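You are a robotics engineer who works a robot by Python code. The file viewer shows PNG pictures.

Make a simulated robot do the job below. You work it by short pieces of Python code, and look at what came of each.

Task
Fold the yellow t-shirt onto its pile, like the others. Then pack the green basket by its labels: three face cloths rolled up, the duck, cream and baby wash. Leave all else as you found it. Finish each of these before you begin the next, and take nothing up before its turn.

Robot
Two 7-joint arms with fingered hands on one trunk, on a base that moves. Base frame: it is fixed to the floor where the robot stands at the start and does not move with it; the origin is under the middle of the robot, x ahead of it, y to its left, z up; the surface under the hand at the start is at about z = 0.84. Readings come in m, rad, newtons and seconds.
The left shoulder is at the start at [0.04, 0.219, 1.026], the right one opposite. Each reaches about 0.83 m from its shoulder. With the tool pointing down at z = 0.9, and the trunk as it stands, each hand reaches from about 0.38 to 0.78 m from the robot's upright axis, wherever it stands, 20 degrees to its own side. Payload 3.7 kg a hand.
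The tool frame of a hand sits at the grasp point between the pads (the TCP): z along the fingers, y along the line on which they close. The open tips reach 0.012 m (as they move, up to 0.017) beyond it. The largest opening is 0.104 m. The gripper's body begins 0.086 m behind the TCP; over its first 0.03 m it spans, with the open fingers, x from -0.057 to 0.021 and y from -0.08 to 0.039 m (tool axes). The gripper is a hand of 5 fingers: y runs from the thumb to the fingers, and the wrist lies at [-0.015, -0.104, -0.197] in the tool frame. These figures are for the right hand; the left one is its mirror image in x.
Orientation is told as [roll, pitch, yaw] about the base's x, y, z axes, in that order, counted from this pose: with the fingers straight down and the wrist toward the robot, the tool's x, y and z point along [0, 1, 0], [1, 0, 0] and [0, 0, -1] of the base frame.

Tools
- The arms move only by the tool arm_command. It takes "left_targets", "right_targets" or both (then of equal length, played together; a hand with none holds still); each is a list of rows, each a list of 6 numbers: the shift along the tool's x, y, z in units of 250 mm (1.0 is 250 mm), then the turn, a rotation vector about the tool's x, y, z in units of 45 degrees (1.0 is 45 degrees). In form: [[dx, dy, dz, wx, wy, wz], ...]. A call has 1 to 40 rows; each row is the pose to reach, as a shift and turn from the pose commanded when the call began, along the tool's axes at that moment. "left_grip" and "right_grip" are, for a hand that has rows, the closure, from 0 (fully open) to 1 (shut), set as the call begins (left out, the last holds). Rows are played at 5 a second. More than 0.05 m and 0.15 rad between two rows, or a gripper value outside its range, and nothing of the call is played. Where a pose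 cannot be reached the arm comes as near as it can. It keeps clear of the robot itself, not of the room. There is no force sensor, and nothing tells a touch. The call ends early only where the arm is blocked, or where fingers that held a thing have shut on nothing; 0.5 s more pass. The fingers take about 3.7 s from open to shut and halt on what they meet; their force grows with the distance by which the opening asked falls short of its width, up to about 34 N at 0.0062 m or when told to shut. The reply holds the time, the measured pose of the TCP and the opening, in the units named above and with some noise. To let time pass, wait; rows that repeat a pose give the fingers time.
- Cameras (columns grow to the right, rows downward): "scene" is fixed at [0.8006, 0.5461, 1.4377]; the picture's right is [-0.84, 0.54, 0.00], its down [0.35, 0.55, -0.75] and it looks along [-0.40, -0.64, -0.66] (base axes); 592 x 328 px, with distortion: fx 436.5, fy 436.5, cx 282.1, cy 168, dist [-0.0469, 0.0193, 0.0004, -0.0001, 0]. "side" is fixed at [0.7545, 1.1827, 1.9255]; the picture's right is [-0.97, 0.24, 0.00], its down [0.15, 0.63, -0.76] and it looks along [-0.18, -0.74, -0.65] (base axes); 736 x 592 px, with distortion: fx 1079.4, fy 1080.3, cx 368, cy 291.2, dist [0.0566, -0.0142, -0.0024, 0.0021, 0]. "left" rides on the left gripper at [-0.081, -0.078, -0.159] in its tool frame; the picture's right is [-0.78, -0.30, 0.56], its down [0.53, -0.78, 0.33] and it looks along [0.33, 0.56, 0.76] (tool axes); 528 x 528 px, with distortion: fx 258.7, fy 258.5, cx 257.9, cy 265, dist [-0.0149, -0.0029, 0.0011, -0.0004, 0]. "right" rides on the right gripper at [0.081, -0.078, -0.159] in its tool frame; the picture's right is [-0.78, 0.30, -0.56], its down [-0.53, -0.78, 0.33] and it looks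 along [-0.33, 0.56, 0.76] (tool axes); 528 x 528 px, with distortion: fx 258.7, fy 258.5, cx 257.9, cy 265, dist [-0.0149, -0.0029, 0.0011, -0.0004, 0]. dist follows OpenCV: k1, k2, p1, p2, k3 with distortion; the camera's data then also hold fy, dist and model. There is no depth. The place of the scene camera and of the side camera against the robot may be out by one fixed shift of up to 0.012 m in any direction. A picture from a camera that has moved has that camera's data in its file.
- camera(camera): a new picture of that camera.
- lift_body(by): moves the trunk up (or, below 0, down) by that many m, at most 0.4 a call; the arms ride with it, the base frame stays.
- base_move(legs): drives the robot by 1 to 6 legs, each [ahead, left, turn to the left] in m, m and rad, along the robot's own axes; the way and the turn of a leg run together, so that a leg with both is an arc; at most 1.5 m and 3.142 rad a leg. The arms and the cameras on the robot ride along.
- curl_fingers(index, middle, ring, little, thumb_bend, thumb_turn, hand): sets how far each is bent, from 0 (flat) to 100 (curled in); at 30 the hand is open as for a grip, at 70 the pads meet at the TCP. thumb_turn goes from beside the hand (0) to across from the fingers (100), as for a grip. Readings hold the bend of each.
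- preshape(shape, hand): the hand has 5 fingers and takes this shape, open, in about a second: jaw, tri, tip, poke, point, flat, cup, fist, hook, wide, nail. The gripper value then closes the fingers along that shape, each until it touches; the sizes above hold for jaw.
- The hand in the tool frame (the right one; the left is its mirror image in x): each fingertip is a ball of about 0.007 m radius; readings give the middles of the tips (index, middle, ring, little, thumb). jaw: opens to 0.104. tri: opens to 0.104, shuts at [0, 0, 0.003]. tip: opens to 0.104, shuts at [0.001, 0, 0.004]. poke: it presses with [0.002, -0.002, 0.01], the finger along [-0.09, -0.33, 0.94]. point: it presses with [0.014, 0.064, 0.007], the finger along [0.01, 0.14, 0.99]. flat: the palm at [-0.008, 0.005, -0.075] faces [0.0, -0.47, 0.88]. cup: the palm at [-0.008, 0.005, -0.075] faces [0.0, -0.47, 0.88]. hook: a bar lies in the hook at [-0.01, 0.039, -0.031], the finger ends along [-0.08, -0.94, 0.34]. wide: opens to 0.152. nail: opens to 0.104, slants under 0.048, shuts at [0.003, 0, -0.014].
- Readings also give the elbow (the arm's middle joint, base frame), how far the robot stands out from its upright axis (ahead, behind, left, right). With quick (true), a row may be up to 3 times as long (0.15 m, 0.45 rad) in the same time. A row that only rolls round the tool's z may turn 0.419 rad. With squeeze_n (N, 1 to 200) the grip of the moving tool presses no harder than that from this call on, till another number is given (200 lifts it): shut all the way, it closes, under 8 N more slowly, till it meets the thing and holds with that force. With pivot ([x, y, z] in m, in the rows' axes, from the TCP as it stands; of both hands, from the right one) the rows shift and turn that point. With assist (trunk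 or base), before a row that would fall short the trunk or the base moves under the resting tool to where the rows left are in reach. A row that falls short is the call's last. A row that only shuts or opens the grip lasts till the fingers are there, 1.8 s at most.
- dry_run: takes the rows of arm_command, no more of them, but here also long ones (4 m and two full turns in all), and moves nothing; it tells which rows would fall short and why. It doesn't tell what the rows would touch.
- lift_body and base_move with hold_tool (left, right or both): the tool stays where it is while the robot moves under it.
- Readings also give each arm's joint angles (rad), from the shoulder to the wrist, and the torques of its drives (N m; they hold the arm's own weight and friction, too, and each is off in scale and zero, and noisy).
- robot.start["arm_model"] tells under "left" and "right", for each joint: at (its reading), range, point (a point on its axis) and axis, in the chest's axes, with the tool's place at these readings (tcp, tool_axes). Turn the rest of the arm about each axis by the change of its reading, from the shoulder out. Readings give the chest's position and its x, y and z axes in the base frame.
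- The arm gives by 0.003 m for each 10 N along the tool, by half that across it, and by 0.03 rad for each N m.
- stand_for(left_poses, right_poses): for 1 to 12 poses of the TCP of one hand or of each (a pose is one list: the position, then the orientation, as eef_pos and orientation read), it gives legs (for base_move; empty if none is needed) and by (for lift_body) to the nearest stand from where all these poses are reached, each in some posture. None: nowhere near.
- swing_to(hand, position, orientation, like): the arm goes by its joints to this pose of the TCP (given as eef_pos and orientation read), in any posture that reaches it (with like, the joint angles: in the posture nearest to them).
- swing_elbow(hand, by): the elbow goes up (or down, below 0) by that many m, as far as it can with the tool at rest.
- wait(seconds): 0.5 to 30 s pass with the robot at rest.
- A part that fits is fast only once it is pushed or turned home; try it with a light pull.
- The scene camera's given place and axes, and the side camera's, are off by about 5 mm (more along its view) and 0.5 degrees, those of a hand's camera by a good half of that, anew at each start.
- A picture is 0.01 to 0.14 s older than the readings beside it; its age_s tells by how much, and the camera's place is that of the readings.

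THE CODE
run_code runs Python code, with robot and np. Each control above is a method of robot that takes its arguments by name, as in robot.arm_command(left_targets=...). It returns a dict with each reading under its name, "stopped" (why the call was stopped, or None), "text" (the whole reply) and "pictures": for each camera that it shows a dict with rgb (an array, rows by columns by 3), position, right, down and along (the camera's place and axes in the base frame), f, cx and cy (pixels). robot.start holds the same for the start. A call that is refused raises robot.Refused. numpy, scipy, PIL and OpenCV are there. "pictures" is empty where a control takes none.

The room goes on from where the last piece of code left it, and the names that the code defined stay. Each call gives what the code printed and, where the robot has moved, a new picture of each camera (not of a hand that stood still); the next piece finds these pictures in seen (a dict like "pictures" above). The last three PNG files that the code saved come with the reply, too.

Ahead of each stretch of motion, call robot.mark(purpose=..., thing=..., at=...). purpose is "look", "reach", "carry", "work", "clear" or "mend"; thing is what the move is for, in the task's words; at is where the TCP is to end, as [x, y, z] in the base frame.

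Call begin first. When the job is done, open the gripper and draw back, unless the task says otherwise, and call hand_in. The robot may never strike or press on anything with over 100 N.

Request:
begin()

```text
The code runs in /workdir/runs/start0.
clock: 0.0
left_eef_pos: [0.4358, 0.3261, 1.099]
left_orientation: [-0.007, 0.0, 0.0]
left_width: 0.1036
left_shape: jaw
left_bend: [30.0, 30.0, 30.0, 30.0, 30.0, 97.0]
left_fingertips: [[-0.0061, 0.0578, 0.0029], [0.011, 0.059, 0.0045], [0.0284, 0.0602, -0.0006], [0.0432, 0.0567, -0.0189], [0.0002, -0.0596, 0.0023]]
left_joint angles: [2.217, 1.14, -1.431, 1.782, 1.602, -1.703, 0.648]
left_joint torques: [5.44, -6.63, 6.4, -1.89, -0.51, 0.55, -0.26]
left_elbow: [0.159, 0.4991, 1.119]
right_eef_pos: [0.5788, -0.0515, 1.0138]
right_orientation: [0.0, -0.002, -0.003]
right_width: 0.1036
right_shape: jaw
right_bend: [30.0, 30.0, 30.0, 30.0, 30.0, 97.0]
right_fingertips: [[0.0066, 0.0583, 0.003], [-0.0113, 0.0587, 0.0036], [-0.0284, 0.0589, -0.0001], [-0.0429, 0.0567, -0.019], [-0.0002, -0.0595, 0.0022]]
right_joint angles: [1.765, 0.319, -1.237, 1.391, -2.028, 1.658, -2.159]
right_joint torques: [15.77, 0.65, 5.15, -0.37, -0.62, -0.34, 0.09]
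right_elbow: [0.3401, -0.301, 1.0913]
trunk travel left (down, up): [-0.263, 0.209]
robot x, y, heading: [0.0013, 0.0001, 0.004]
stands out: [0.66, 0.41, 0.57, 0.37]
chest position: [0.0016, 0.0014, 1.0252]
chest axes: [[1.0, 0.0, -0.0017], [0.0, 1.0, -0.0014], [0.0017, 0.0014, 1.0]]
at 0 s; pictures: scene, right, left, side
```

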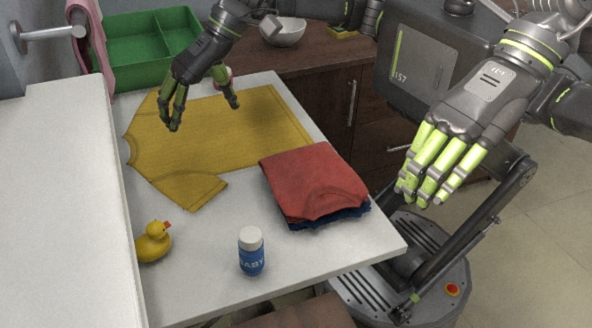

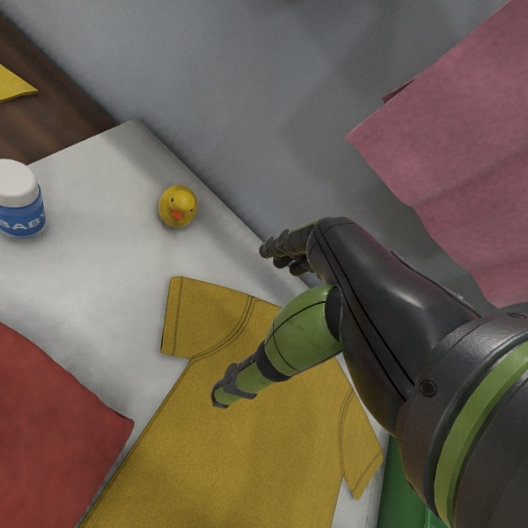

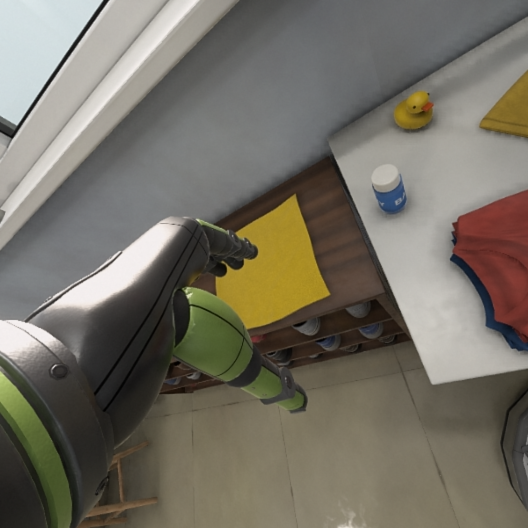

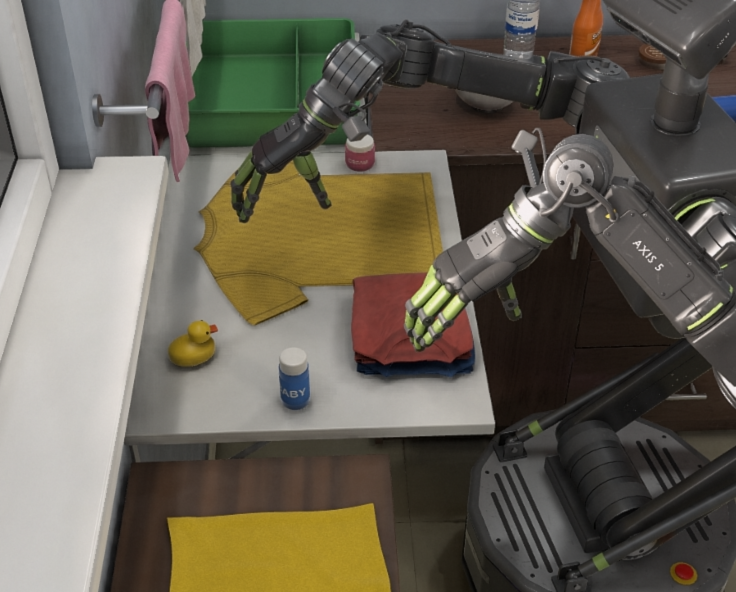

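```python
from PIL import Image
import cv2, json
S=robot.start
print(S.keys())
for k,p in S['pictures'].items():
    print(k,{a:(b if a!='rgb' else b.shape) for a,b in p.items()})
print(S['arm_model'])
def save(p,name,box=None,s=2):
    im=Image.fromarray(p['rgb'] if isinstance(p,dict) else p)
    if box: im=im.crop(box)
    im=im.resize((int(im.width*s),int(im.height*s)),Image.LANCZOS); im.save(name)
save(S['pictures']['scene'],'scene0.png',s=3)
save(S['pictures']['side'],'side0.png',s=2)
save(S['pictures']['right'],'r0.png',s=2)
```

```text
dict_keys(['stopped', 'text', 'clock', 'left_eef_pos', 'left_orientation', 'left_width', 'left_shape', 'left_bend', 'left_fingertips', 'left_joint angles', 'left_joint torques', 'left_elbow', 'right_eef_pos', 'right_orientation', 'right_width', 'right_shape', 'right_bend', 'right_fingertips', 'right_joint angles', 'right_joint torques', 'right_elbow', 'trunk travel left (down, up)', 'robot x, y, heading', 'stands out', 'chest position', 'chest axes', 'pictures', 'arm_model'])
scene {'position': array([0.8006, 0.5461, 1.4377]), 'right': array([-0.8446,  0.5354,  0.    ]), 'down': array([ 0.3517,  0.5549, -0.7539]), 'along': array([-0.4036, -0.6368, -0.657 ]), 'f': 436.5, 'cx': 282.1, 'cy': 168.0, 'fy': 436.5, 'dist': array([-0.0469,  0.0193,  0.0004, -0.0001,  0.    ]), 'model': 'radial', 'age_s': 0.095, 'rgb': (328, 592, 3)}
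right {'position': array([0.5019, 0.0301, 1.1722]), 'right': array([ 0.2923, -0.7777,  0.5565]), 'down': array([-0.7788, -0.5313, -0.3335]), 'along': array([ 0.555 , -0.3359, -0.761 ]), 'f': 258.7, 'cx': 257.9, 'cy': 265.0, 'fy': 258.5, 'dist': array([-0.0149, -0.0029,  0.0011, -0.0004,  0.    ]), 'model': 'radial', 'age_s': 0.04, 'rgb': (528, 528, 3)}
left {'position': array([0.3577, 0.2467, 1.259 ]), 'right': array([-0.2961, -0.7799, -0.5515]), 'down': array([-0.7764,  0.5329, -0.3366]), 'along': array([ 0.5564,  0.3285, -0.7632]), 'f': 258.7, 'cx': 257.9, 'cy': 265.0, 'fy': 258.5, 'dist': array([-0.0149, -0.0029,  0.0011, -0.0004,  0.    ]), 'model': 'radial', 'age_s': 0.036, 'rgb': (528, 528, 3)}
side {'position': array([0.7545, 1.1827, 1.9255]), 'right': array([-0.9716,  0.2364,  0.    ]), 'down': array([ 0.1536,  0.6311, -0.7603]), 'along': array([-0.1798, -0.7388, -0.6496]), 'f': 1079.4, 'cx': 368.0, 'cy': 291.2, 'fy': 1080.3, 'dist': array([ 0.0566, -0.0142, -0.0024,  0.0021,  0.    ]), 'model': 'radial', 'age_s': 0.048, 'rgb': (592, 736, 3)}
{'left': {'at': [2.21709, 1.139, -1.43169, 1.78128, 1.60221, -1.70309, 0.64787], 'range': [[-1.15192, 2.96706], [-0.40143, 2.56563], [-2.56563, 2.56563], [0.03491, 2.51327], [-2.86234, 2.86234], [-2.00713, 2.00713], [-3.00197, 3.00197]], 'point': [[0.0383, 0.1492, 0.0009], [0.0383, 0.2177, 0.001], [0.0701, 0.3041, 0.0251], [0.1568, 0.4974, 0.0945], [0.2175, 0.4576, 0.1571], [0.327, 0.339, 0.2736], [0.3602, 0.3388, 0.2298]], 'axis': [[0.0, -1.0, -0.0014], [-0.6035, -0.0011, 0.7973], [-0.3336, -0.9079, -0.2538], [0.6982, -0.0571, -0.7137], [-0.5498, 0.5958, -0.5855], [-0.4803, -0.7989, -0.3619], [-0.6049, 0.0029, 0.7963]], 'slides': [False, False, False, False, False, False, False], 'tcp': [0.4322, 0.3232, 0.0769], 'tool_axes':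 [[-0.0002, 1.0, -0.0039], [1.0, 0.0002, 0.0039], [0.0039, -0.0039, -1.0]]}, 'right': {'at': [1.76488, 0.31905, -1.23779, 1.39103, -2.02755, 1.65771, -2.15862], 'range': [[-1.15192, 2.96706], [-0.40143, 2.56563], [-2.56563, 2.56563], [0.03491, 2.51327], [-2.86234, 2.86234], [-2.00713, 2.00713], [-3.00197, 3.00197]], 'point': [[0.0383, -0.152, 0.0004], [0.0383, -0.2205, 0.0003], [0.1269, -0.2504, 0.0179], [0.3383, -0.3022, 0.0664], [0.3924, -0.2342, 0.1067], [0.47, -0.0697, 0.1876], [0.5033, -0.0696, 0.1438]], 'axis': [[0.0, -1.0, -0.0014], [0.1944, 0.0013, -0.9809], [0.9314, -0.314, 0.1842], [-0.2843, -0.3117, 0.9067], [0.3901, 0.8262, 0.4064], [-0.6605, 0.5586, -0.5016], [0.6052, 0.0007, -0.7961]], 'slides': [False, False, False, False, False, False, False], 'tcp': [0.5754, -0.0543, -0.0091], 'tool_axes': [[0.0035, 1.0, 0.0036], [1.0, -0.0035, 0.0042], [0.0042, 0.0036, -1.0]]}}
at 0 s; pictures: scene0.png, side0.png, r0.png
```

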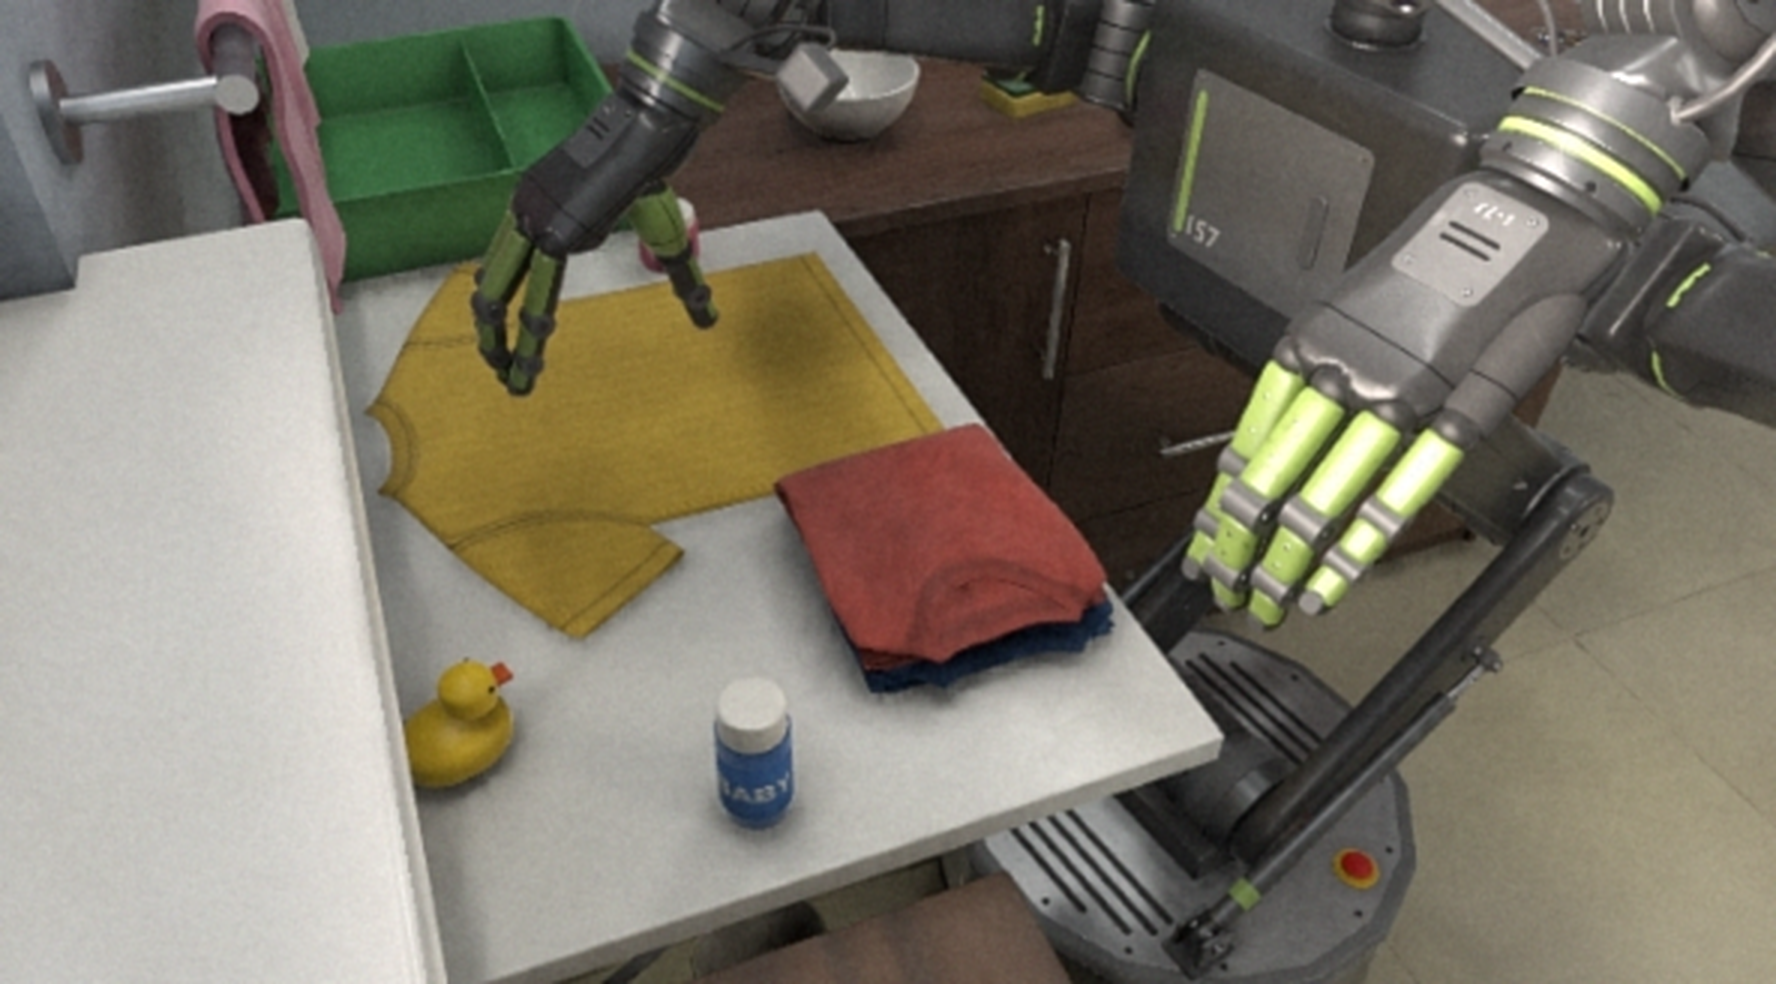

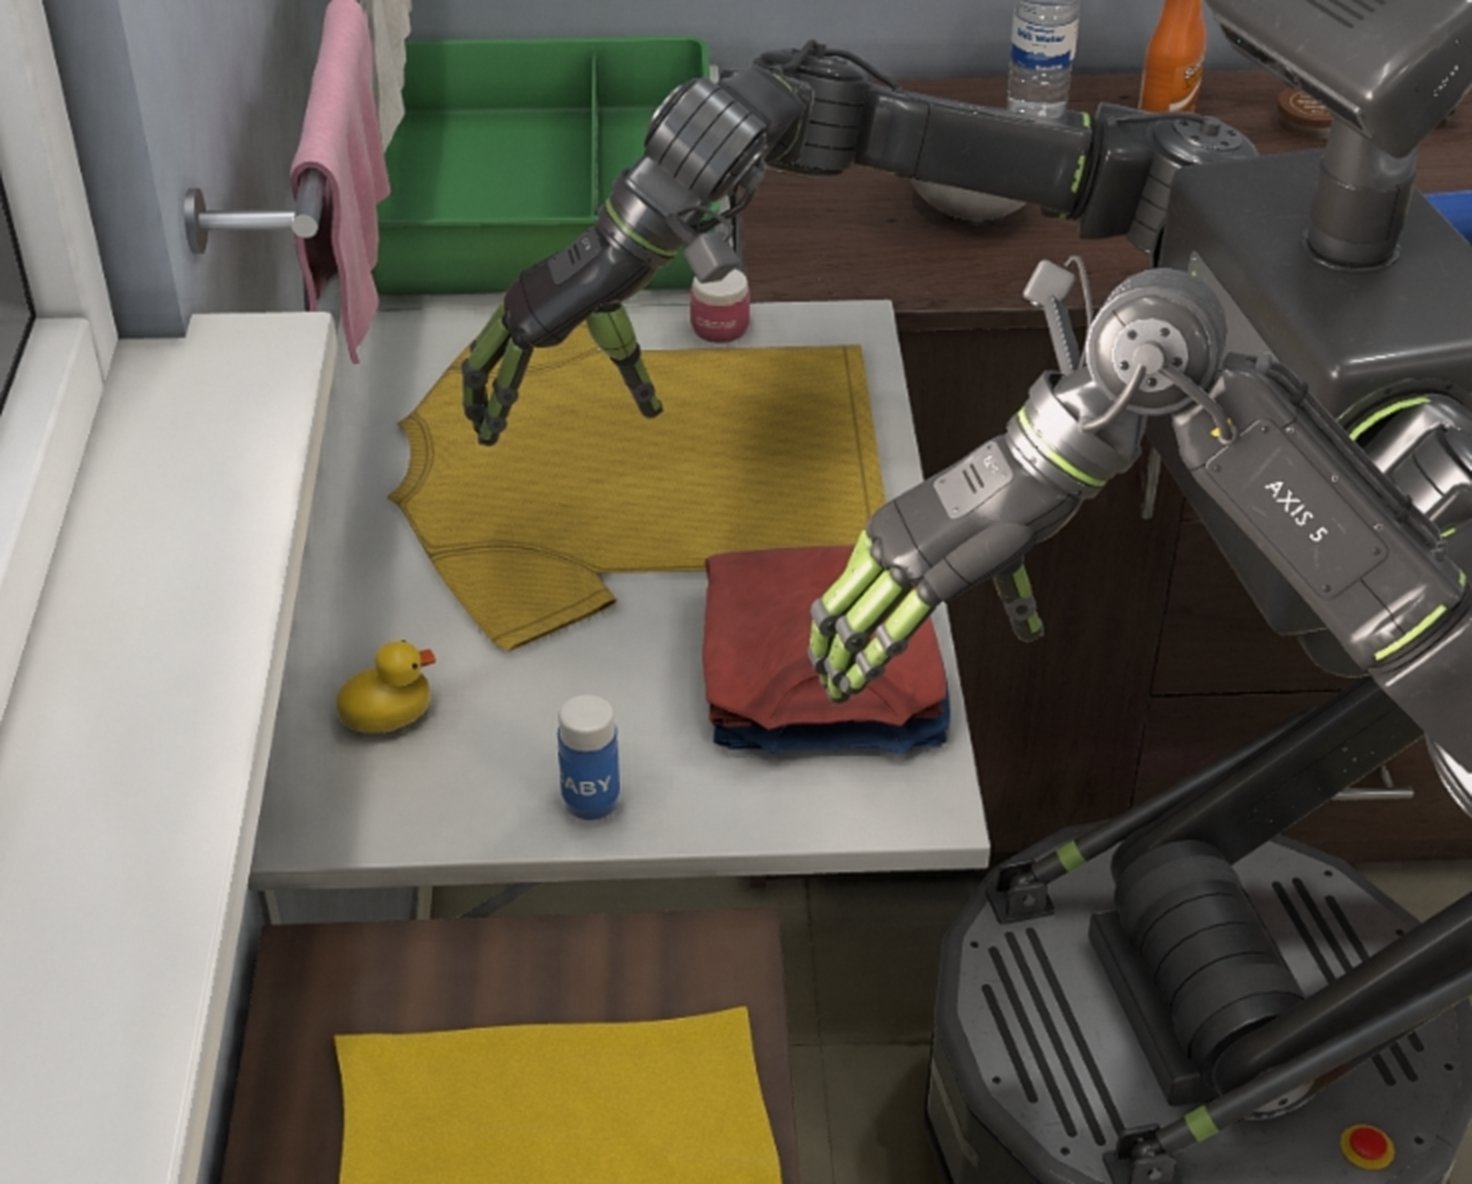

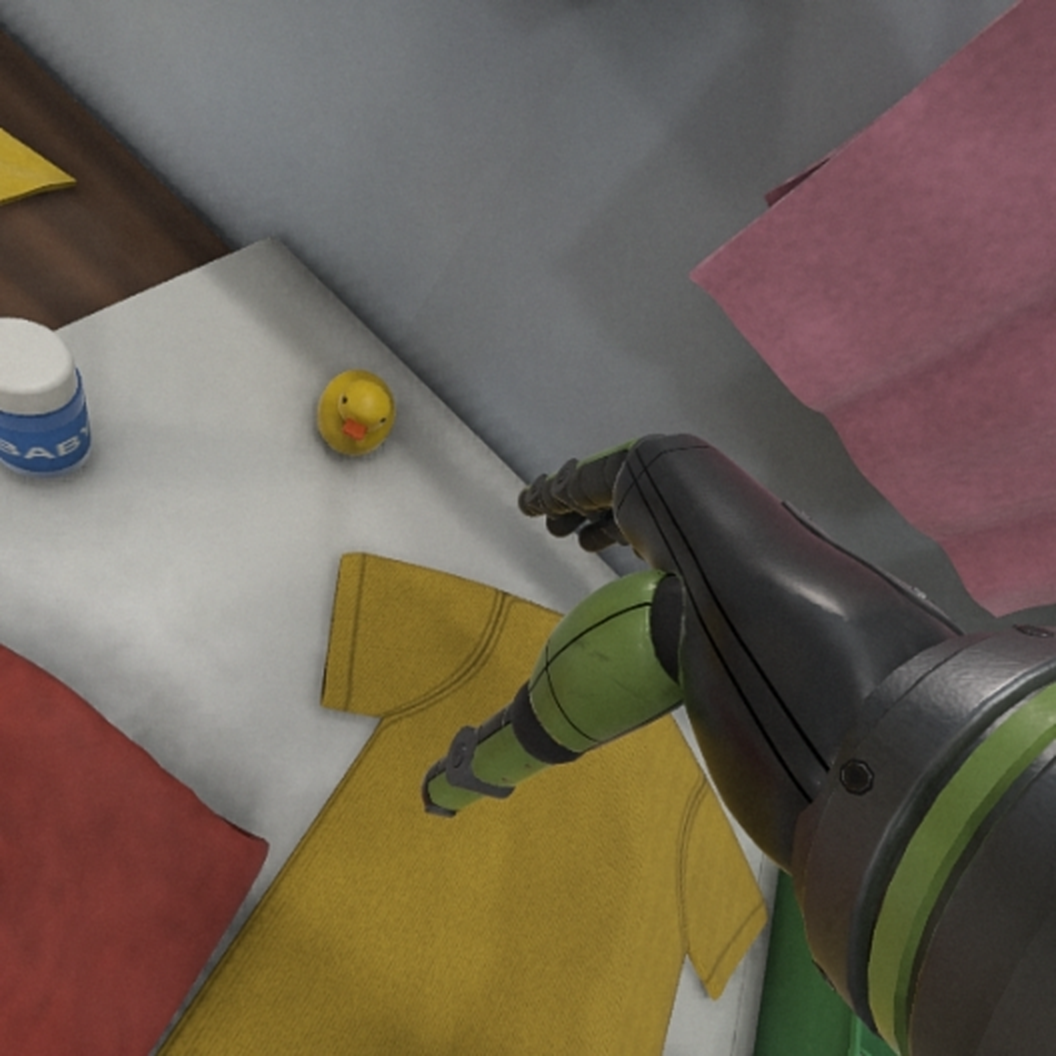

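```python
from scipy.spatial.transform import Rotation as Rot
def Kd(p):
    return np.array([[p['f'],0,p['cx']],[0,p.get('fy',p['f']),p['cy']],[0,0,1.]]), np.array(p.get('dist',np.zeros(5)),float)
def Rc(p): return np.array([p['right'],p['down'],p['along']],float)
def ray(p,u,v):
    K,d=Kd(p); x=cv2.undistortPoints(np.array([[[u,v]]],float),K,d)[0,0]
    r=Rc(p).T@np.array([x[0],x[1],1.]); return np.array(p['position'],float), r/np.linalg.norm(r)
def onz(p,u,v,z):
    o,r=ray(p,u,v); return o+r*(z-o[2])/r[2]
def proj(p,P):
    P=np.atleast_2d(np.array(P,float)); K,d=Kd(p)
    X=(P-np.array(p['position']))@Rc(p).T
    x=X[:,0]/X[:,2]; y=X[:,1]/X[:,2]; r2=x*x+y*y
    k=1+d[0]*r2+d[1]*r2*r2+d[4]*r2**3
    xd=x*k+2*d[2]*x*y+d[3]*(r2+2*x*x); yd=y*k+d[2]*(r2+2*y*y)+2*d[3]*x*y
    uv=np.stack([K[0,0]*xd+K[0,2],K[1,1]*yd+K[1,2]],1)
    uv[(X[:,2]<0.01)|(r2>4)]=-1e4
    return uv
def tri(*obs):
    A=np.zeros((3,3));b=np.zeros(3);rs=[]
    for p,u,v in obs:
        o,r=ray(p,u,v);M=np.eye(3)-np.outer(r,r);A+=M;b+=M@o;rs.append((o,M))
    P=np.linalg.solve(A,b); return P.round(4),[round(float(np.linalg.norm(M@(P-o))),4) for o,M in rs]
from PIL import ImageDraw
def topview(p,z,xr,yr,res=0.0007,name=None,step=0.05,yaw=0.0):
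    # image up = +x, image left = +y (in frame rotated by yaw)
    xs=np.arange(xr[1],xr[0],-res); ys=np.arange(yr[1],yr[0],-res)
    X,Y=np.meshgrid(xs,ys,indexing='ij'); c,s=np.cos(yaw),np.sin(yaw)
    P=np.stack([c*X.ravel()-s*Y.ravel(),s*X.ravel()+c*Y.ravel(),np.full(X.size,z)],1)
    uv=proj(p,P).astype(np.float32)
    im=cv2.remap(p['rgb'],uv[:,0].reshape(X.shape),uv[:,1].reshape(X.shape),cv2.INTER_CUBIC)
    im=Image.fromarray(im); d=ImageDraw.Draw(im,'RGBA')
    for x in np.arange(np.ceil(xr[0]/step)*step,xr[1],step):
        r=(xr[1]-x)/res; d.line([(0,r),(im.width,r)],fill=(0,255,255,70)); d.text((2,r),'%.2f'%x,fill=(255,0,255,255))
    for y in np.arange(np.ceil(yr[0]/step)*step,yr[1],step):
        r=(yr[1]-y)/res; d.line([(r,0),(r,im.height)],fill=(0,255,255,70)); d.text((r+2,2),'%.2f'%y,fill=(255,0,255,255))
    if name: im.save(name)
    return im
P0=S['pictures']
sc,sd,rc,lc=P0['scene'],P0['side'],P0['right'],P0['left']
print('table near-left',tri((sc,1221/3,741/3),(sd,989/2,849/2),(lc,432,383)))
print('table near-right',tri((sc,819/3,211/3),(sd,891/2,301/2)))
print('sleeve L outer',tri((sc,581/3,638/3),(sd,507/2,650/2),(rc,342/2,553/2)))
print('sleeve L inner',tri((sc,684/3,552/3),(sd,616/2,601/2),(rc,322/2,706/2),(lc,479,126)))
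print('hem R',tri((sc,815/3,253/3),(sd,861/2,346/2)))
print('neck L',tri((sc,379/3,491/3),(sd,388/2,497/2)))
print('neck R',tri((sc,367/3,409/3),(sd,399/2,425/2)))
print('red corner',tri((sc,776/3,484/3),(sd,708/2,557/2),(rc,267/2,843/2)))
print('sill corner',tri((sc,306/3,220/3),(sd,331/2,313/2)))
print('rail end',tri((sc,237/3,95/3),(sd,305/2,224/2)))
print('basket far right top',tri((sc,562/3,18/3),(sd,706/2,39/2)))
print('wash top',tri((sc,752/3,703/3),(sd,586/2,714/2),(lc,385,174)))
print('yellow cloth corner',tri((sd,335/2,1035/2),(lc,295,194),(rc,76/2,183/2)))
print('yellow cloth corner2',tri((sd,746/2,1007/2),(lc,330,294)))
```

```text
table near-left (array([0.3569, 0.2588, 0.8389]), [0.0039, 0.0035, 0.002])
table near-right (array([ 0.2158, -0.4255,  0.8238]), [0.0002, 0.0002])
sleeve L outer (array([ 0.6421, -0.0028,  0.8523]), [0.0022, 0.0022, 0.0004])
sleeve L inner (array([0.5701, 0.0062, 0.9007]), [0.006, 0.0129, 0.0398, 0.039])
hem R (array([ 0.2667, -0.3496,  0.8316]), [0.0005, 0.0005])
neck L (array([ 0.7024, -0.242 ,  0.8244]), [0.0, 0.0])
neck R (array([ 0.6828, -0.3215,  0.8389]), [0.0014, 0.0014])
red corner (array([ 0.4844, -0.0366,  0.8813]), [0.0024, 0.0052, 0.003])
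sill corner (array([0.7309, 0.0116, 1.1703]), [0.0006, 0.0006])
rail end (array([ 0.7381, -0.0276,  1.2126]), [0.0004, 0.0004])
basket far right top (array([ 0.2983, -0.8291,  0.9003]), [0.0018, 0.0018])
wash top (array([0.6076, 0.1555, 0.9266]), [0.0016, 0.0014, 0.0019])
yellow cloth corner (array([0.7997, 0.2854, 0.8075]), [0.0018, 0.0043, 0.0031])
yellow cloth corner2 (array([0.5394, 0.3266, 0.811 ]), [0.0003, 0.0003])
at 0 s; pictures: none, as the robot has not moved
```

```python
topview(sd,0.84,(0.1,0.9),(-0.95,0.55),res=0.001,name='t1.png')
topview(sc,0.84,(0.1,0.9),(-0.6,0.4),res=0.0008,name='t2.png')
save(lc,'l0.png',s=2.5)
```

```text
at 0 s; pictures: t1.png, t2.png, l0.png
```

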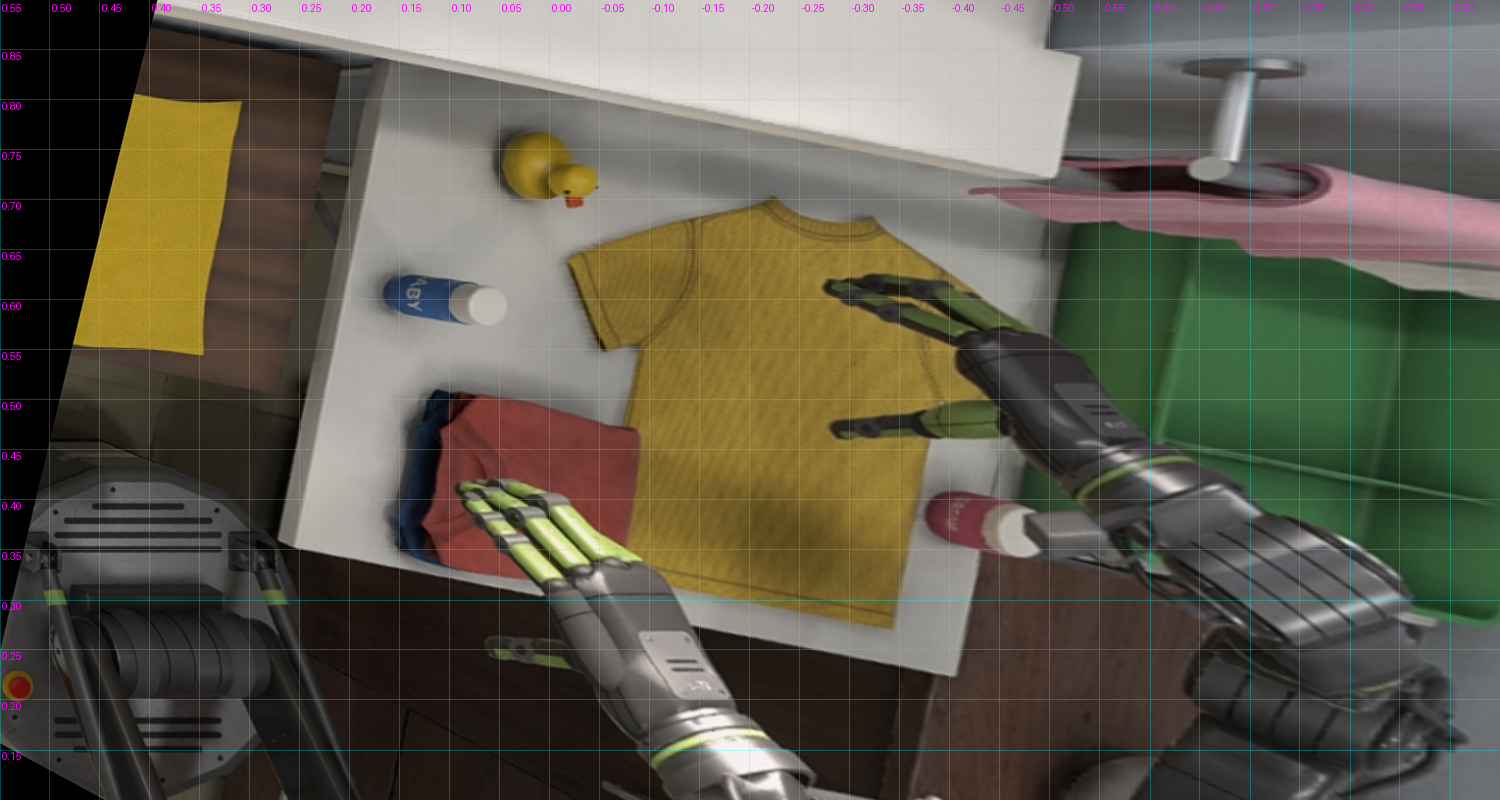

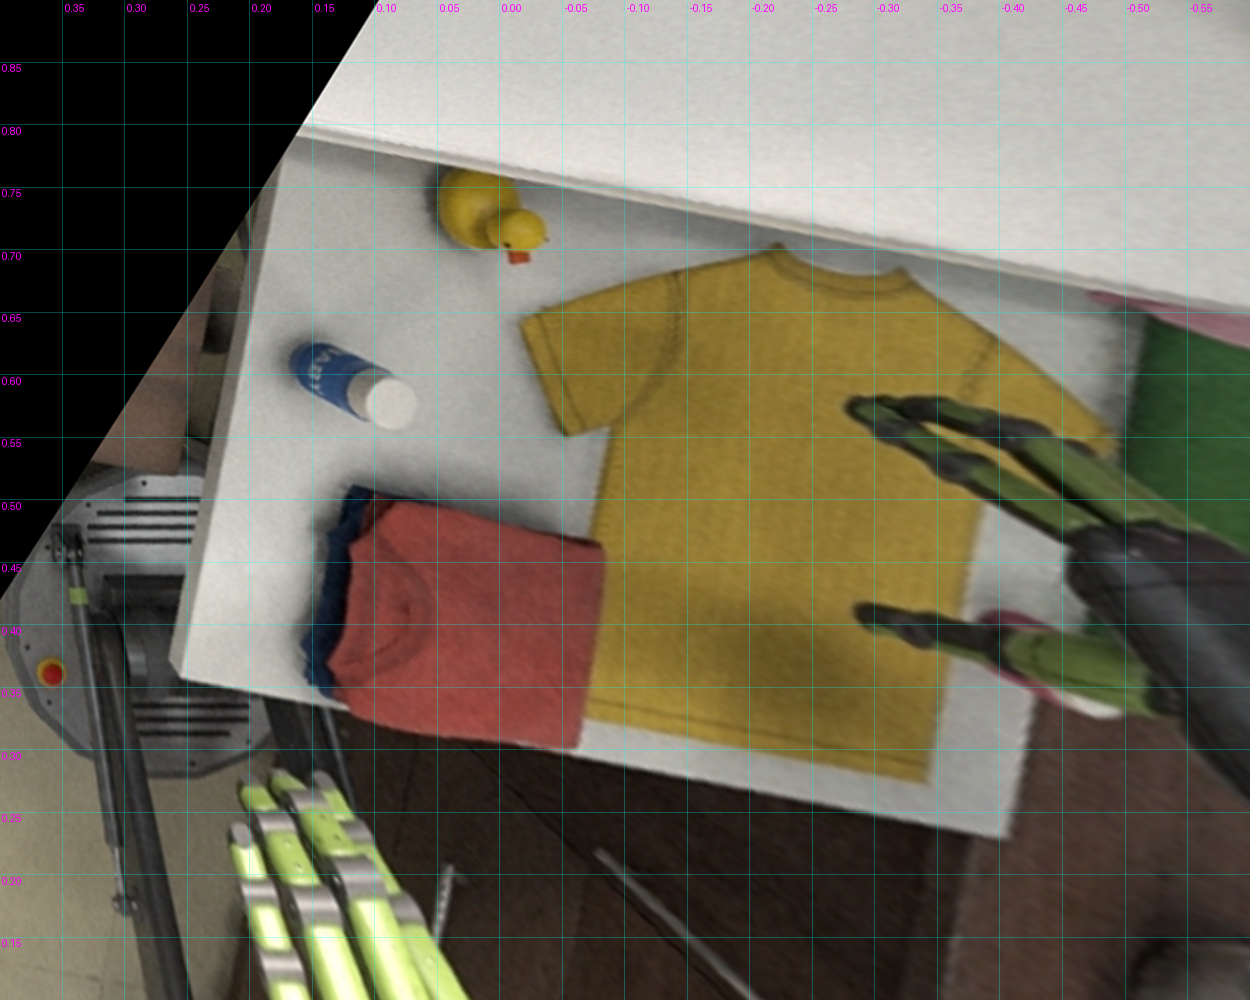

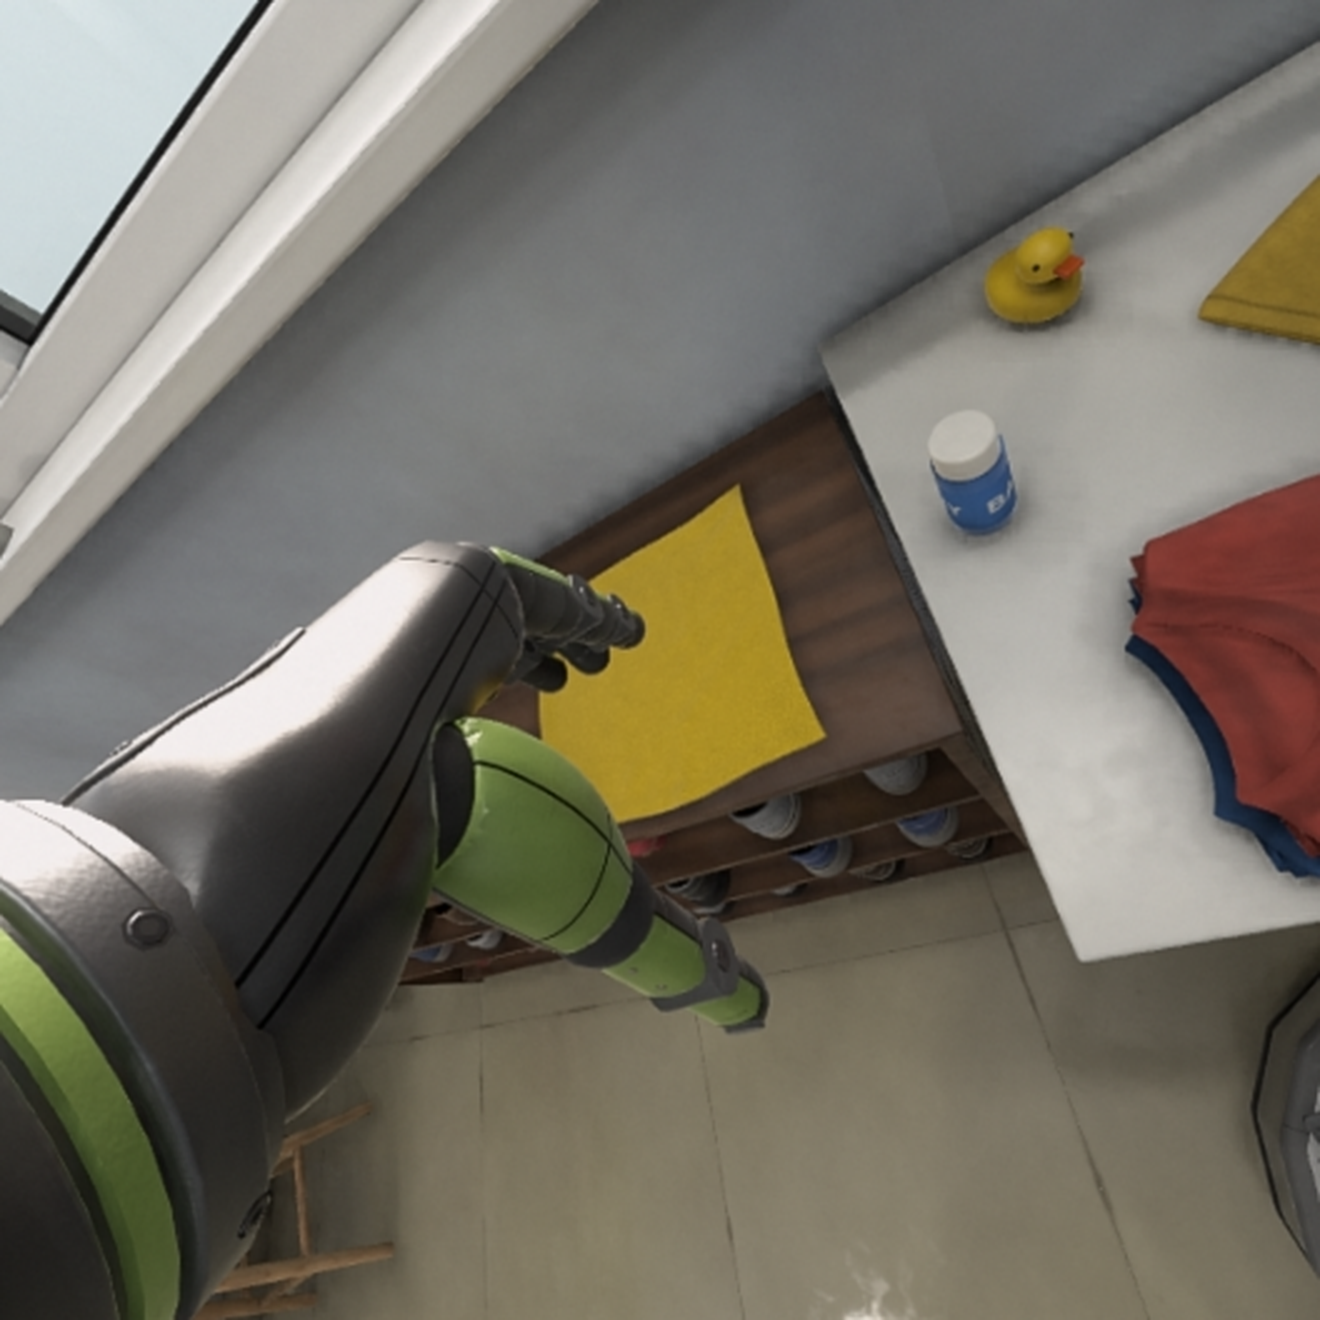

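```python
def snap(c,n=1):
    ps=[robot.camera(camera=c) for _ in range(n)]
    ps=[q['pictures'][c] for q in ps]
    p=dict(ps[-1]); p['rgb']=np.mean([q['rgb'].astype(float) for q in ps],0).round().astype(np.uint8); return p
sd=snap('side',6); sc=snap('scene',6); rc=snap('right',4); lc=snap('left',4)
YAW=np.radians(-11.3)
def T(u,v,z=None):
    c,s=np.cos(YAW),np.sin(YAW); x,y=c*u-s*v,s*u+c*v
    return np.array([x,y]) if z is None else np.array([x,y,z])
def Ti(P):
    c,s=np.cos(YAW),np.sin(YAW); P=np.array(P,float); Q=P.copy(); Q[...,0]=c*P[...,0]+s*P[...,1]; Q[...,1]=-s*P[...,0]+c*P[...,1]; return Q.round(4)
a=topview(sd,0.84,(0.25,0.82),(-0.42,0.36),res=0.0006,yaw=YAW,name='t1.png')
b=topview(rc,0.84,(0.25,0.82),(-0.42,0.36),res=0.0006,yaw=YAW,name='t2.png')
A=Image.fromarray(sd['rgb']).crop((335,260,495,395)).resize((800,675),Image.LANCZOS)
B=Image.fromarray(sc['rgb']).crop((245,125,385,243)).resize((800,675),Image.LANCZOS)
W=Image.new('RGB',(1600,675));W.paste(A,(0,0));W.paste(B,(800,0));W.save('pile.png')
print(robot.camera(camera='scene')['clock'])
```

```text
Traceback (most recent call last):
  File "code4", line 18, in <module>
    print(robot.camera(camera='scene')['clock'])
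          ~~~~~~~~~~~~~~~~~~~~~~~~~~~~^^^^^^^^^
KeyError: 'clock'
at 0 s; pictures: t1.png, t2.png, pile.png
```

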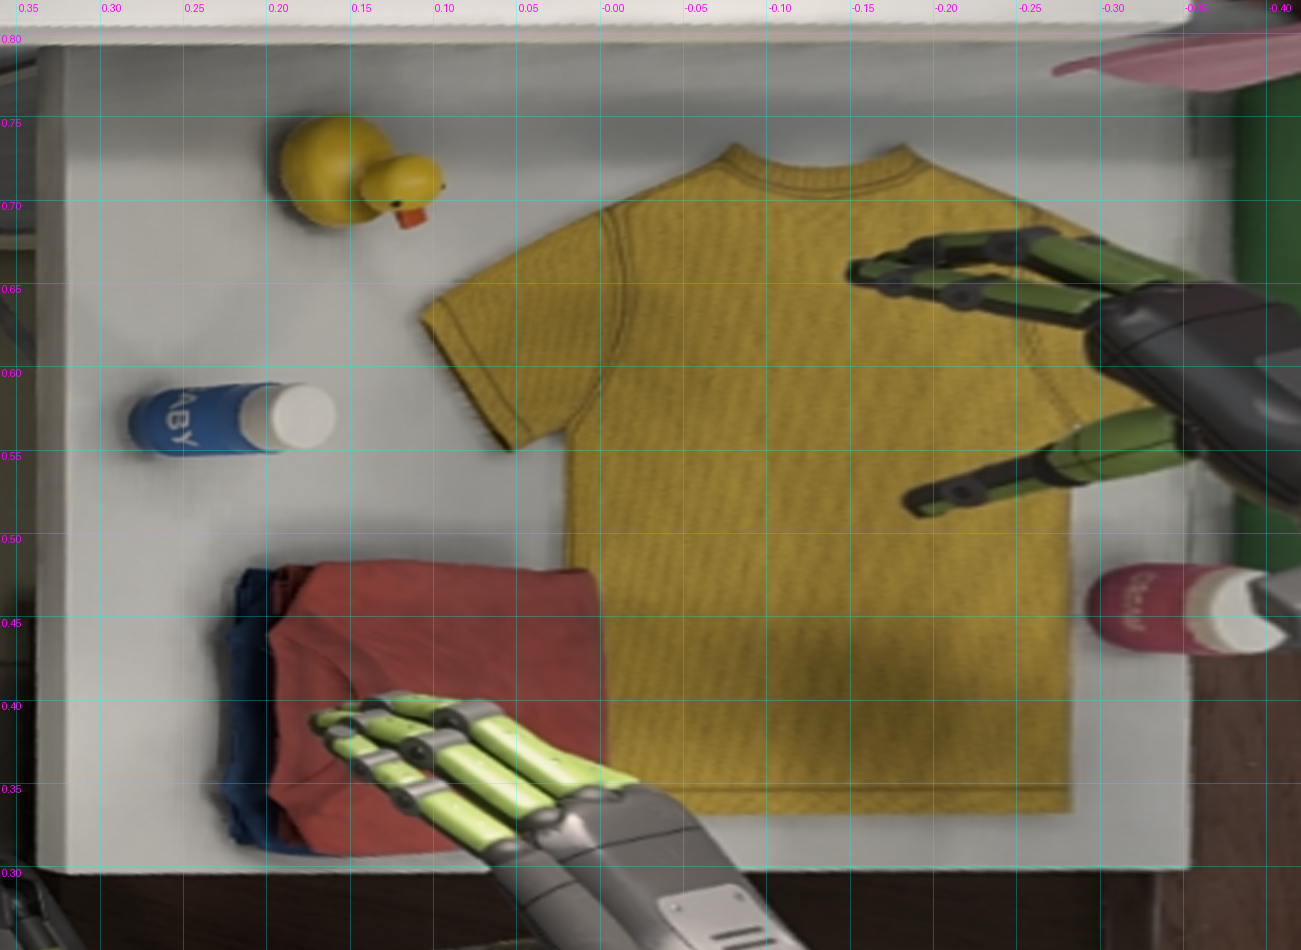

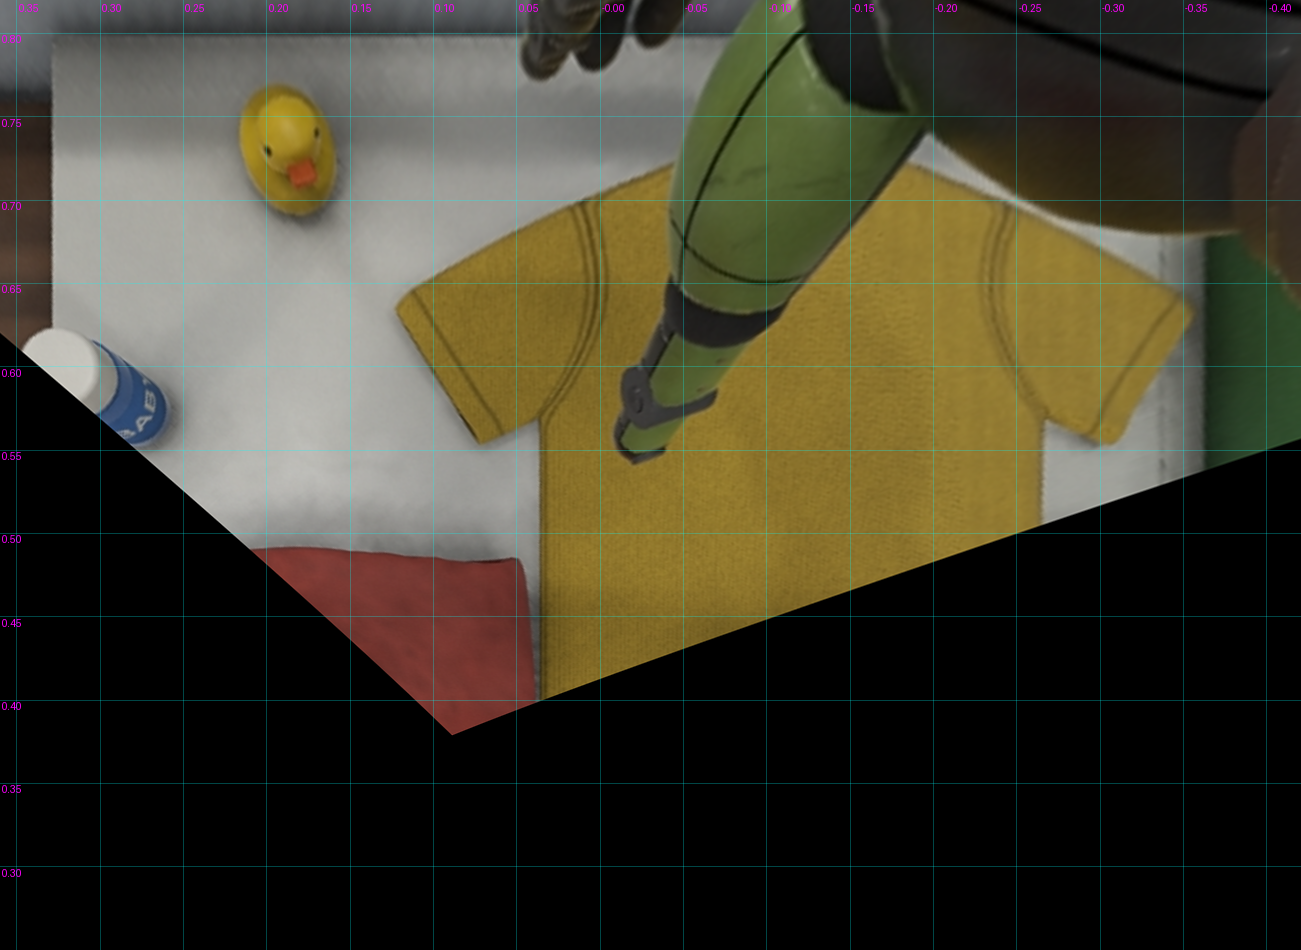

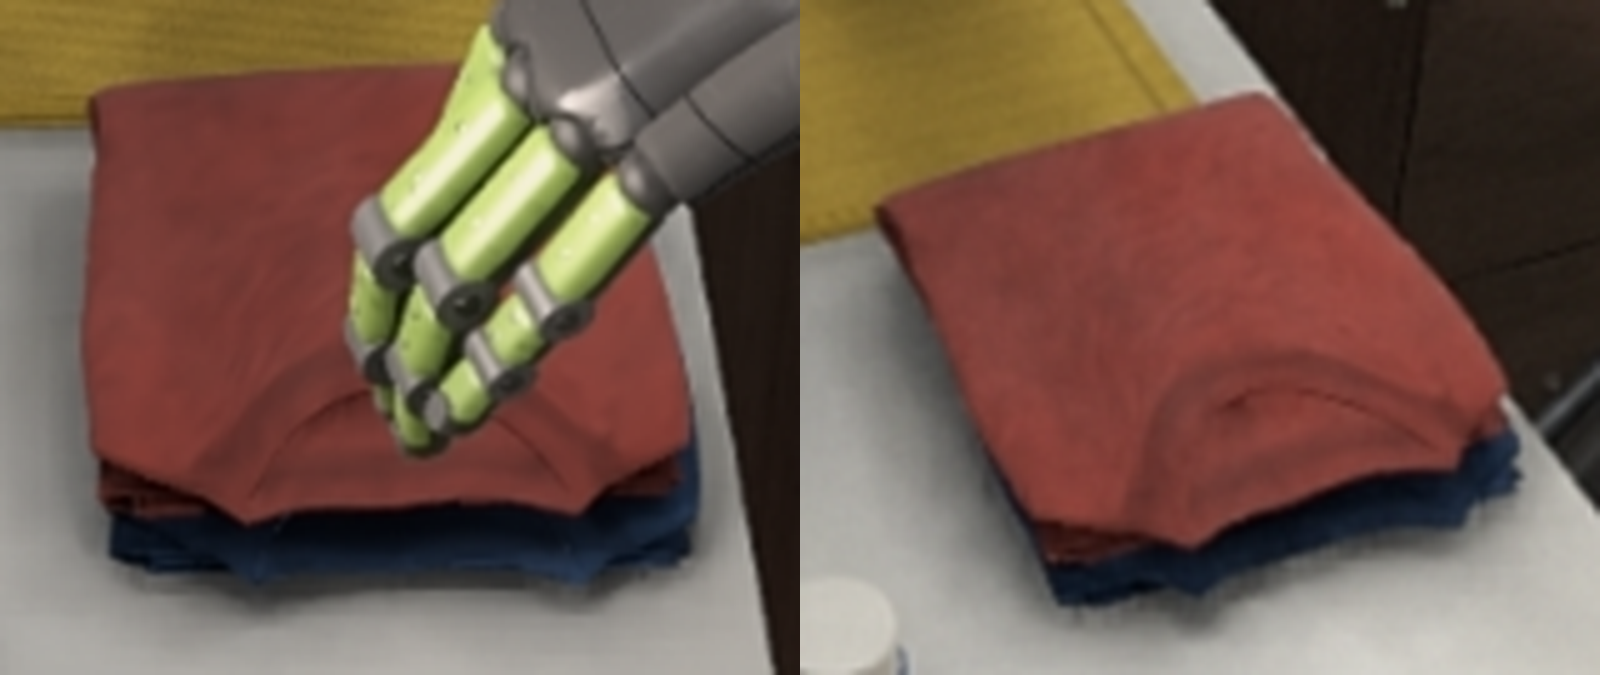

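```python
from scipy.optimize import least_squares
R0=np.array([[0,1,0],[1,0,0],[0,0,-1.]]).T
def Rof(o): return Rot.from_euler('xyz',o).as_matrix()@R0
def oof(R): return Rot.from_matrix(R@R0.T).as_euler('xyz')
def tipw(r,h,i): return np.array(r[h+'_eef_pos'])+Rof(r[h+'_orientation'])@np.array(r[h+'_fingertips'][i])
sc_={'scene':3,'side':2,'right':2,'left':2.5}
OBS={
'tNL':{'scene':(1221,741),'side':(989,849),'left':(1080,960)},
'tNR':{'scene':(819,211),'side':(891,301)},
'tFL':{'right':(272,238),'left':(820,347)},
'slO':{'scene':(581,638),'side':(507,650),'right':(342,553),'left':(1198,315)},
'slI':{'scene':(684,552),'side':(616,601),'right':(322,706)},
'apL':{'scene':(652,526),'side':(600,573),'right':(381,718)},
'hemR':{'scene':(815,253),'side':(861,346)},
'nkL':{'scene':(379,491),'side':(388,497)},
'nkR':{'scene':(367,409),'side':(399,425)},
'wash':{'scene':(752,703),'side':(586,714),'left':(962,437)},
'yc1':{'side':(335,1035),'left':(739,485),'right':(76,183)},
'yc2':{'side':(746,1007),'left':(825,736)},
'sill':{'scene':(306,220),'side':(331,313)},
'rail':{'scene':(237,95),'side':(305,224)},
'bask':{'scene':(562,18),'side':(706,39)},
'pinkc':{'scene':(337,311),'side':(355,363),'right':(690,275)},
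'beak':{'scene':(503,672),'side':(430,657),'right':(354,432),'left':(1072,268)},
'rthumb':{'scene':(705,316),'side':(651,405)},
'lthumb':{'side':(1028,628)},
}
known={'rthumb':tipw(S,'right',4),'lthumb':tipw(S,'left',4)}
C0={'scene':sc,'side':sd,'right':rc,'left':lc}
def adj(p,d):
    q=dict(p); Rm=Rot.from_rotvec(d[3:]).as_matrix()
    q['position']=np.array(p['position'])+d[:3]
    for k in('right','down','along'): q[k]=Rm@np.array(p[k])
    return q
names=list(OBS); cams=list(C0)
def px(c,uv): return ((uv[0]+.5)/sc_[c]-.5,(uv[1]+.5)/sc_[c]-.5)
X0=[known[n] if n in known else tri(*[(C0[c],*px(c,uv)) for c,uv in OBS[n].items()])[0] for n in names]
flat=['tNL','tNR','tFL']; shirt=['slO','slI','apL','hemR','nkL','nkR']
def res(x):
    sh=x[24:27]; zt=x[27]; X=x[28:].reshape(-1,3); r=[]
    CC={}
    for i,c in enumerate(cams):
        d=x[6*i:6*i+6].copy(); fx=c in('scene','side')
        r+=list(d[:3]/(0.004 if fx else 0.003))+list(d[3:]/np.radians(0.4 if fx else 0.3))
        if fx: d[:3]+=sh
        CC[c]=adj(C0[c],d)
    r+=list(sh/0.007)
    for n,P in zip(names,X):
        for c,uv in OBS[n].items(): r+=list((proj(CC[c],P)[0]-px(c,uv))/0.8)
        if n in known: r+=list((P-known[n])/0.003)
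        if n in flat: r.append((P[2]-zt)/0.001)
        if n in shirt: r.append((P[2]-zt-0.003)/0.0015)
    res.CC=CC; return np.array(r)
x0=np.r_[np.zeros(27),0.84,np.ravel(X0)]
sol=least_squares(res,x0); rr=res(sol.x); print('rms',np.sqrt((rr**2).mean()),'zt',sol.x[27],'shift',sol.x[24:27])
ADJ={}
for i,c in enumerate(cams):
    d=sol.x[6*i:6*i+6].copy()
    if c in('scene','side'): d[:3]+=sol.x[24:27]
    ADJ[c]=d; print(c,d[:3].round(4),np.degrees(d[3:]).round(2))
for n,P in zip(names,sol.x[28:].reshape(-1,3)): print(n,P.round(4),Ti(P))
```

```text
rms 0.35720792028295606 zt 0.8382671564707077 shift [ 0.00306312  0.00335261 -0.00053011]
scene [0.0051 0.004  0.0021] [0.44 0.37 0.05]
side [ 0.0021  0.0038 -0.0034] [0.07 0.03 0.13]
right [-0.0035 -0.0014  0.0023] [-0.01  0.13  0.09]
left [ 0.0015  0.0008 -0.0011] [ 0.15 -0.09 -0.14]
tNL [0.3585 0.2635 0.838 ] [0.2999 0.3286 0.838 ]
tNR [ 0.2309 -0.3944  0.8382] [ 0.3037 -0.3415  0.8382]
tFL [0.8431 0.1652 0.8382] [0.7943 0.3272 0.8382]
slO [ 0.6437 -0.005   0.8418] [0.6322 0.1212 0.8418]
slI [ 0.5535 -0.0404  0.8415] [0.5507 0.0689 0.8415]
apL [ 0.5606 -0.0763  0.8414] [0.5647 0.035  0.8414]
hemR [ 0.2781 -0.3267  0.8413] [ 0.3368 -0.2658  0.8413]
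nkL [ 0.7081 -0.2093  0.8413] [ 0.7353 -0.0665  0.8413]
nkR [ 0.6875 -0.3057  0.8414] [ 0.7341 -0.1651  0.8414]
wash [0.6103 0.1585 0.9226] [0.5674 0.275  0.9226]
yc1 [0.8032 0.2879 0.8026] [0.7312 0.4397 0.8026]
yc2 [0.5431 0.3299 0.8058] [0.4679 0.43   0.8058]
sill [0.7362 0.0302 1.1754] [0.716  0.1738 1.1754]
rail [ 0.7433 -0.0109  1.2155] [0.731  0.1349 1.2155]
bask [ 0.3076 -0.8078  0.9028] [ 0.46   -0.7318  0.9028]
pinkc [ 0.724  -0.0436  1.0861] [0.7185 0.0991 1.0861]
beak [0.7026 0.0327 0.8811] [0.6826 0.1697 0.8811]
rthumb [ 0.5204 -0.0518  1.0109] [0.5204 0.0512 1.0109]
lthumb [0.3766 0.3266 1.0962] [0.3053 0.394  1.0962]
at 0 s; pictures: none, as the robot has not moved
```

```python
def fix(p,c):
    if c in('scene','side'): return adj(p,ADJ[c])
    # hand cameras: keep the correction in the camera's own axes
    B0=Rc(C0[c]); B=Rc(p); d=ADJ[c]
    return adj(p,np.r_[B.T@B0@d[:3],B.T@B0@d[3:]])
def get(c,n=1): return fix(snap(c,n),c)
sc,sd,rc,lc=[fix(C0[c],c) for c in('scene','side','right','left')]
def ps(u,v): return (335+(u+.5)/5-.5,260+(v+.5)/5-.5)
def pc(u,v): return (245+(u-800+.5)*140/800-.5,125+(v+.5)*118/675-.5)
for n,a,b in [('fold far',(92,97),(877,208)),('neck far',(248,524),(1190,548)),('neck near',(588,513),(1455,470)),('sh far',(95,455),(1030,520)),('sh near',(690,440),(1505,390)),('blue far',(112,560),(1060,603))]:
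    P,e=tri((sd,*ps(*a)),(sc,*pc(*b))); print(n,Ti(P),e)
print('fold near',Ti(onz(sc,*pc(1262,93),0.878)))
print('cream',Ti(onz(sd,720/2,330/2,0.838)))
save(sd,'a.png',box=(120,0,400,200),s=5)
save(sc,'b.png',box=(40,0,260,115),s=6)
```

```text
fold far [0.4819 0.0558 0.8707] [0.0002, 0.0002]
neck far [0.4439 0.2411 0.8705] [0.0002, 0.0002]
neck near [0.3486 0.2358 0.8653] [0.0004, 0.0004]
sh far [0.4856 0.2142 0.8722] [0.0002, 0.0002]
sh near [0.3177 0.2122 0.8692] [0.0008, 0.0008]
blue far [0.4812 0.2289 0.8463] [0.0006, 0.0006]
fold near [0.3307 0.0517 0.878 ]
cream [ 0.4594 -0.2997  0.838 ]
at 0 s; pictures: a.png, b.png
```

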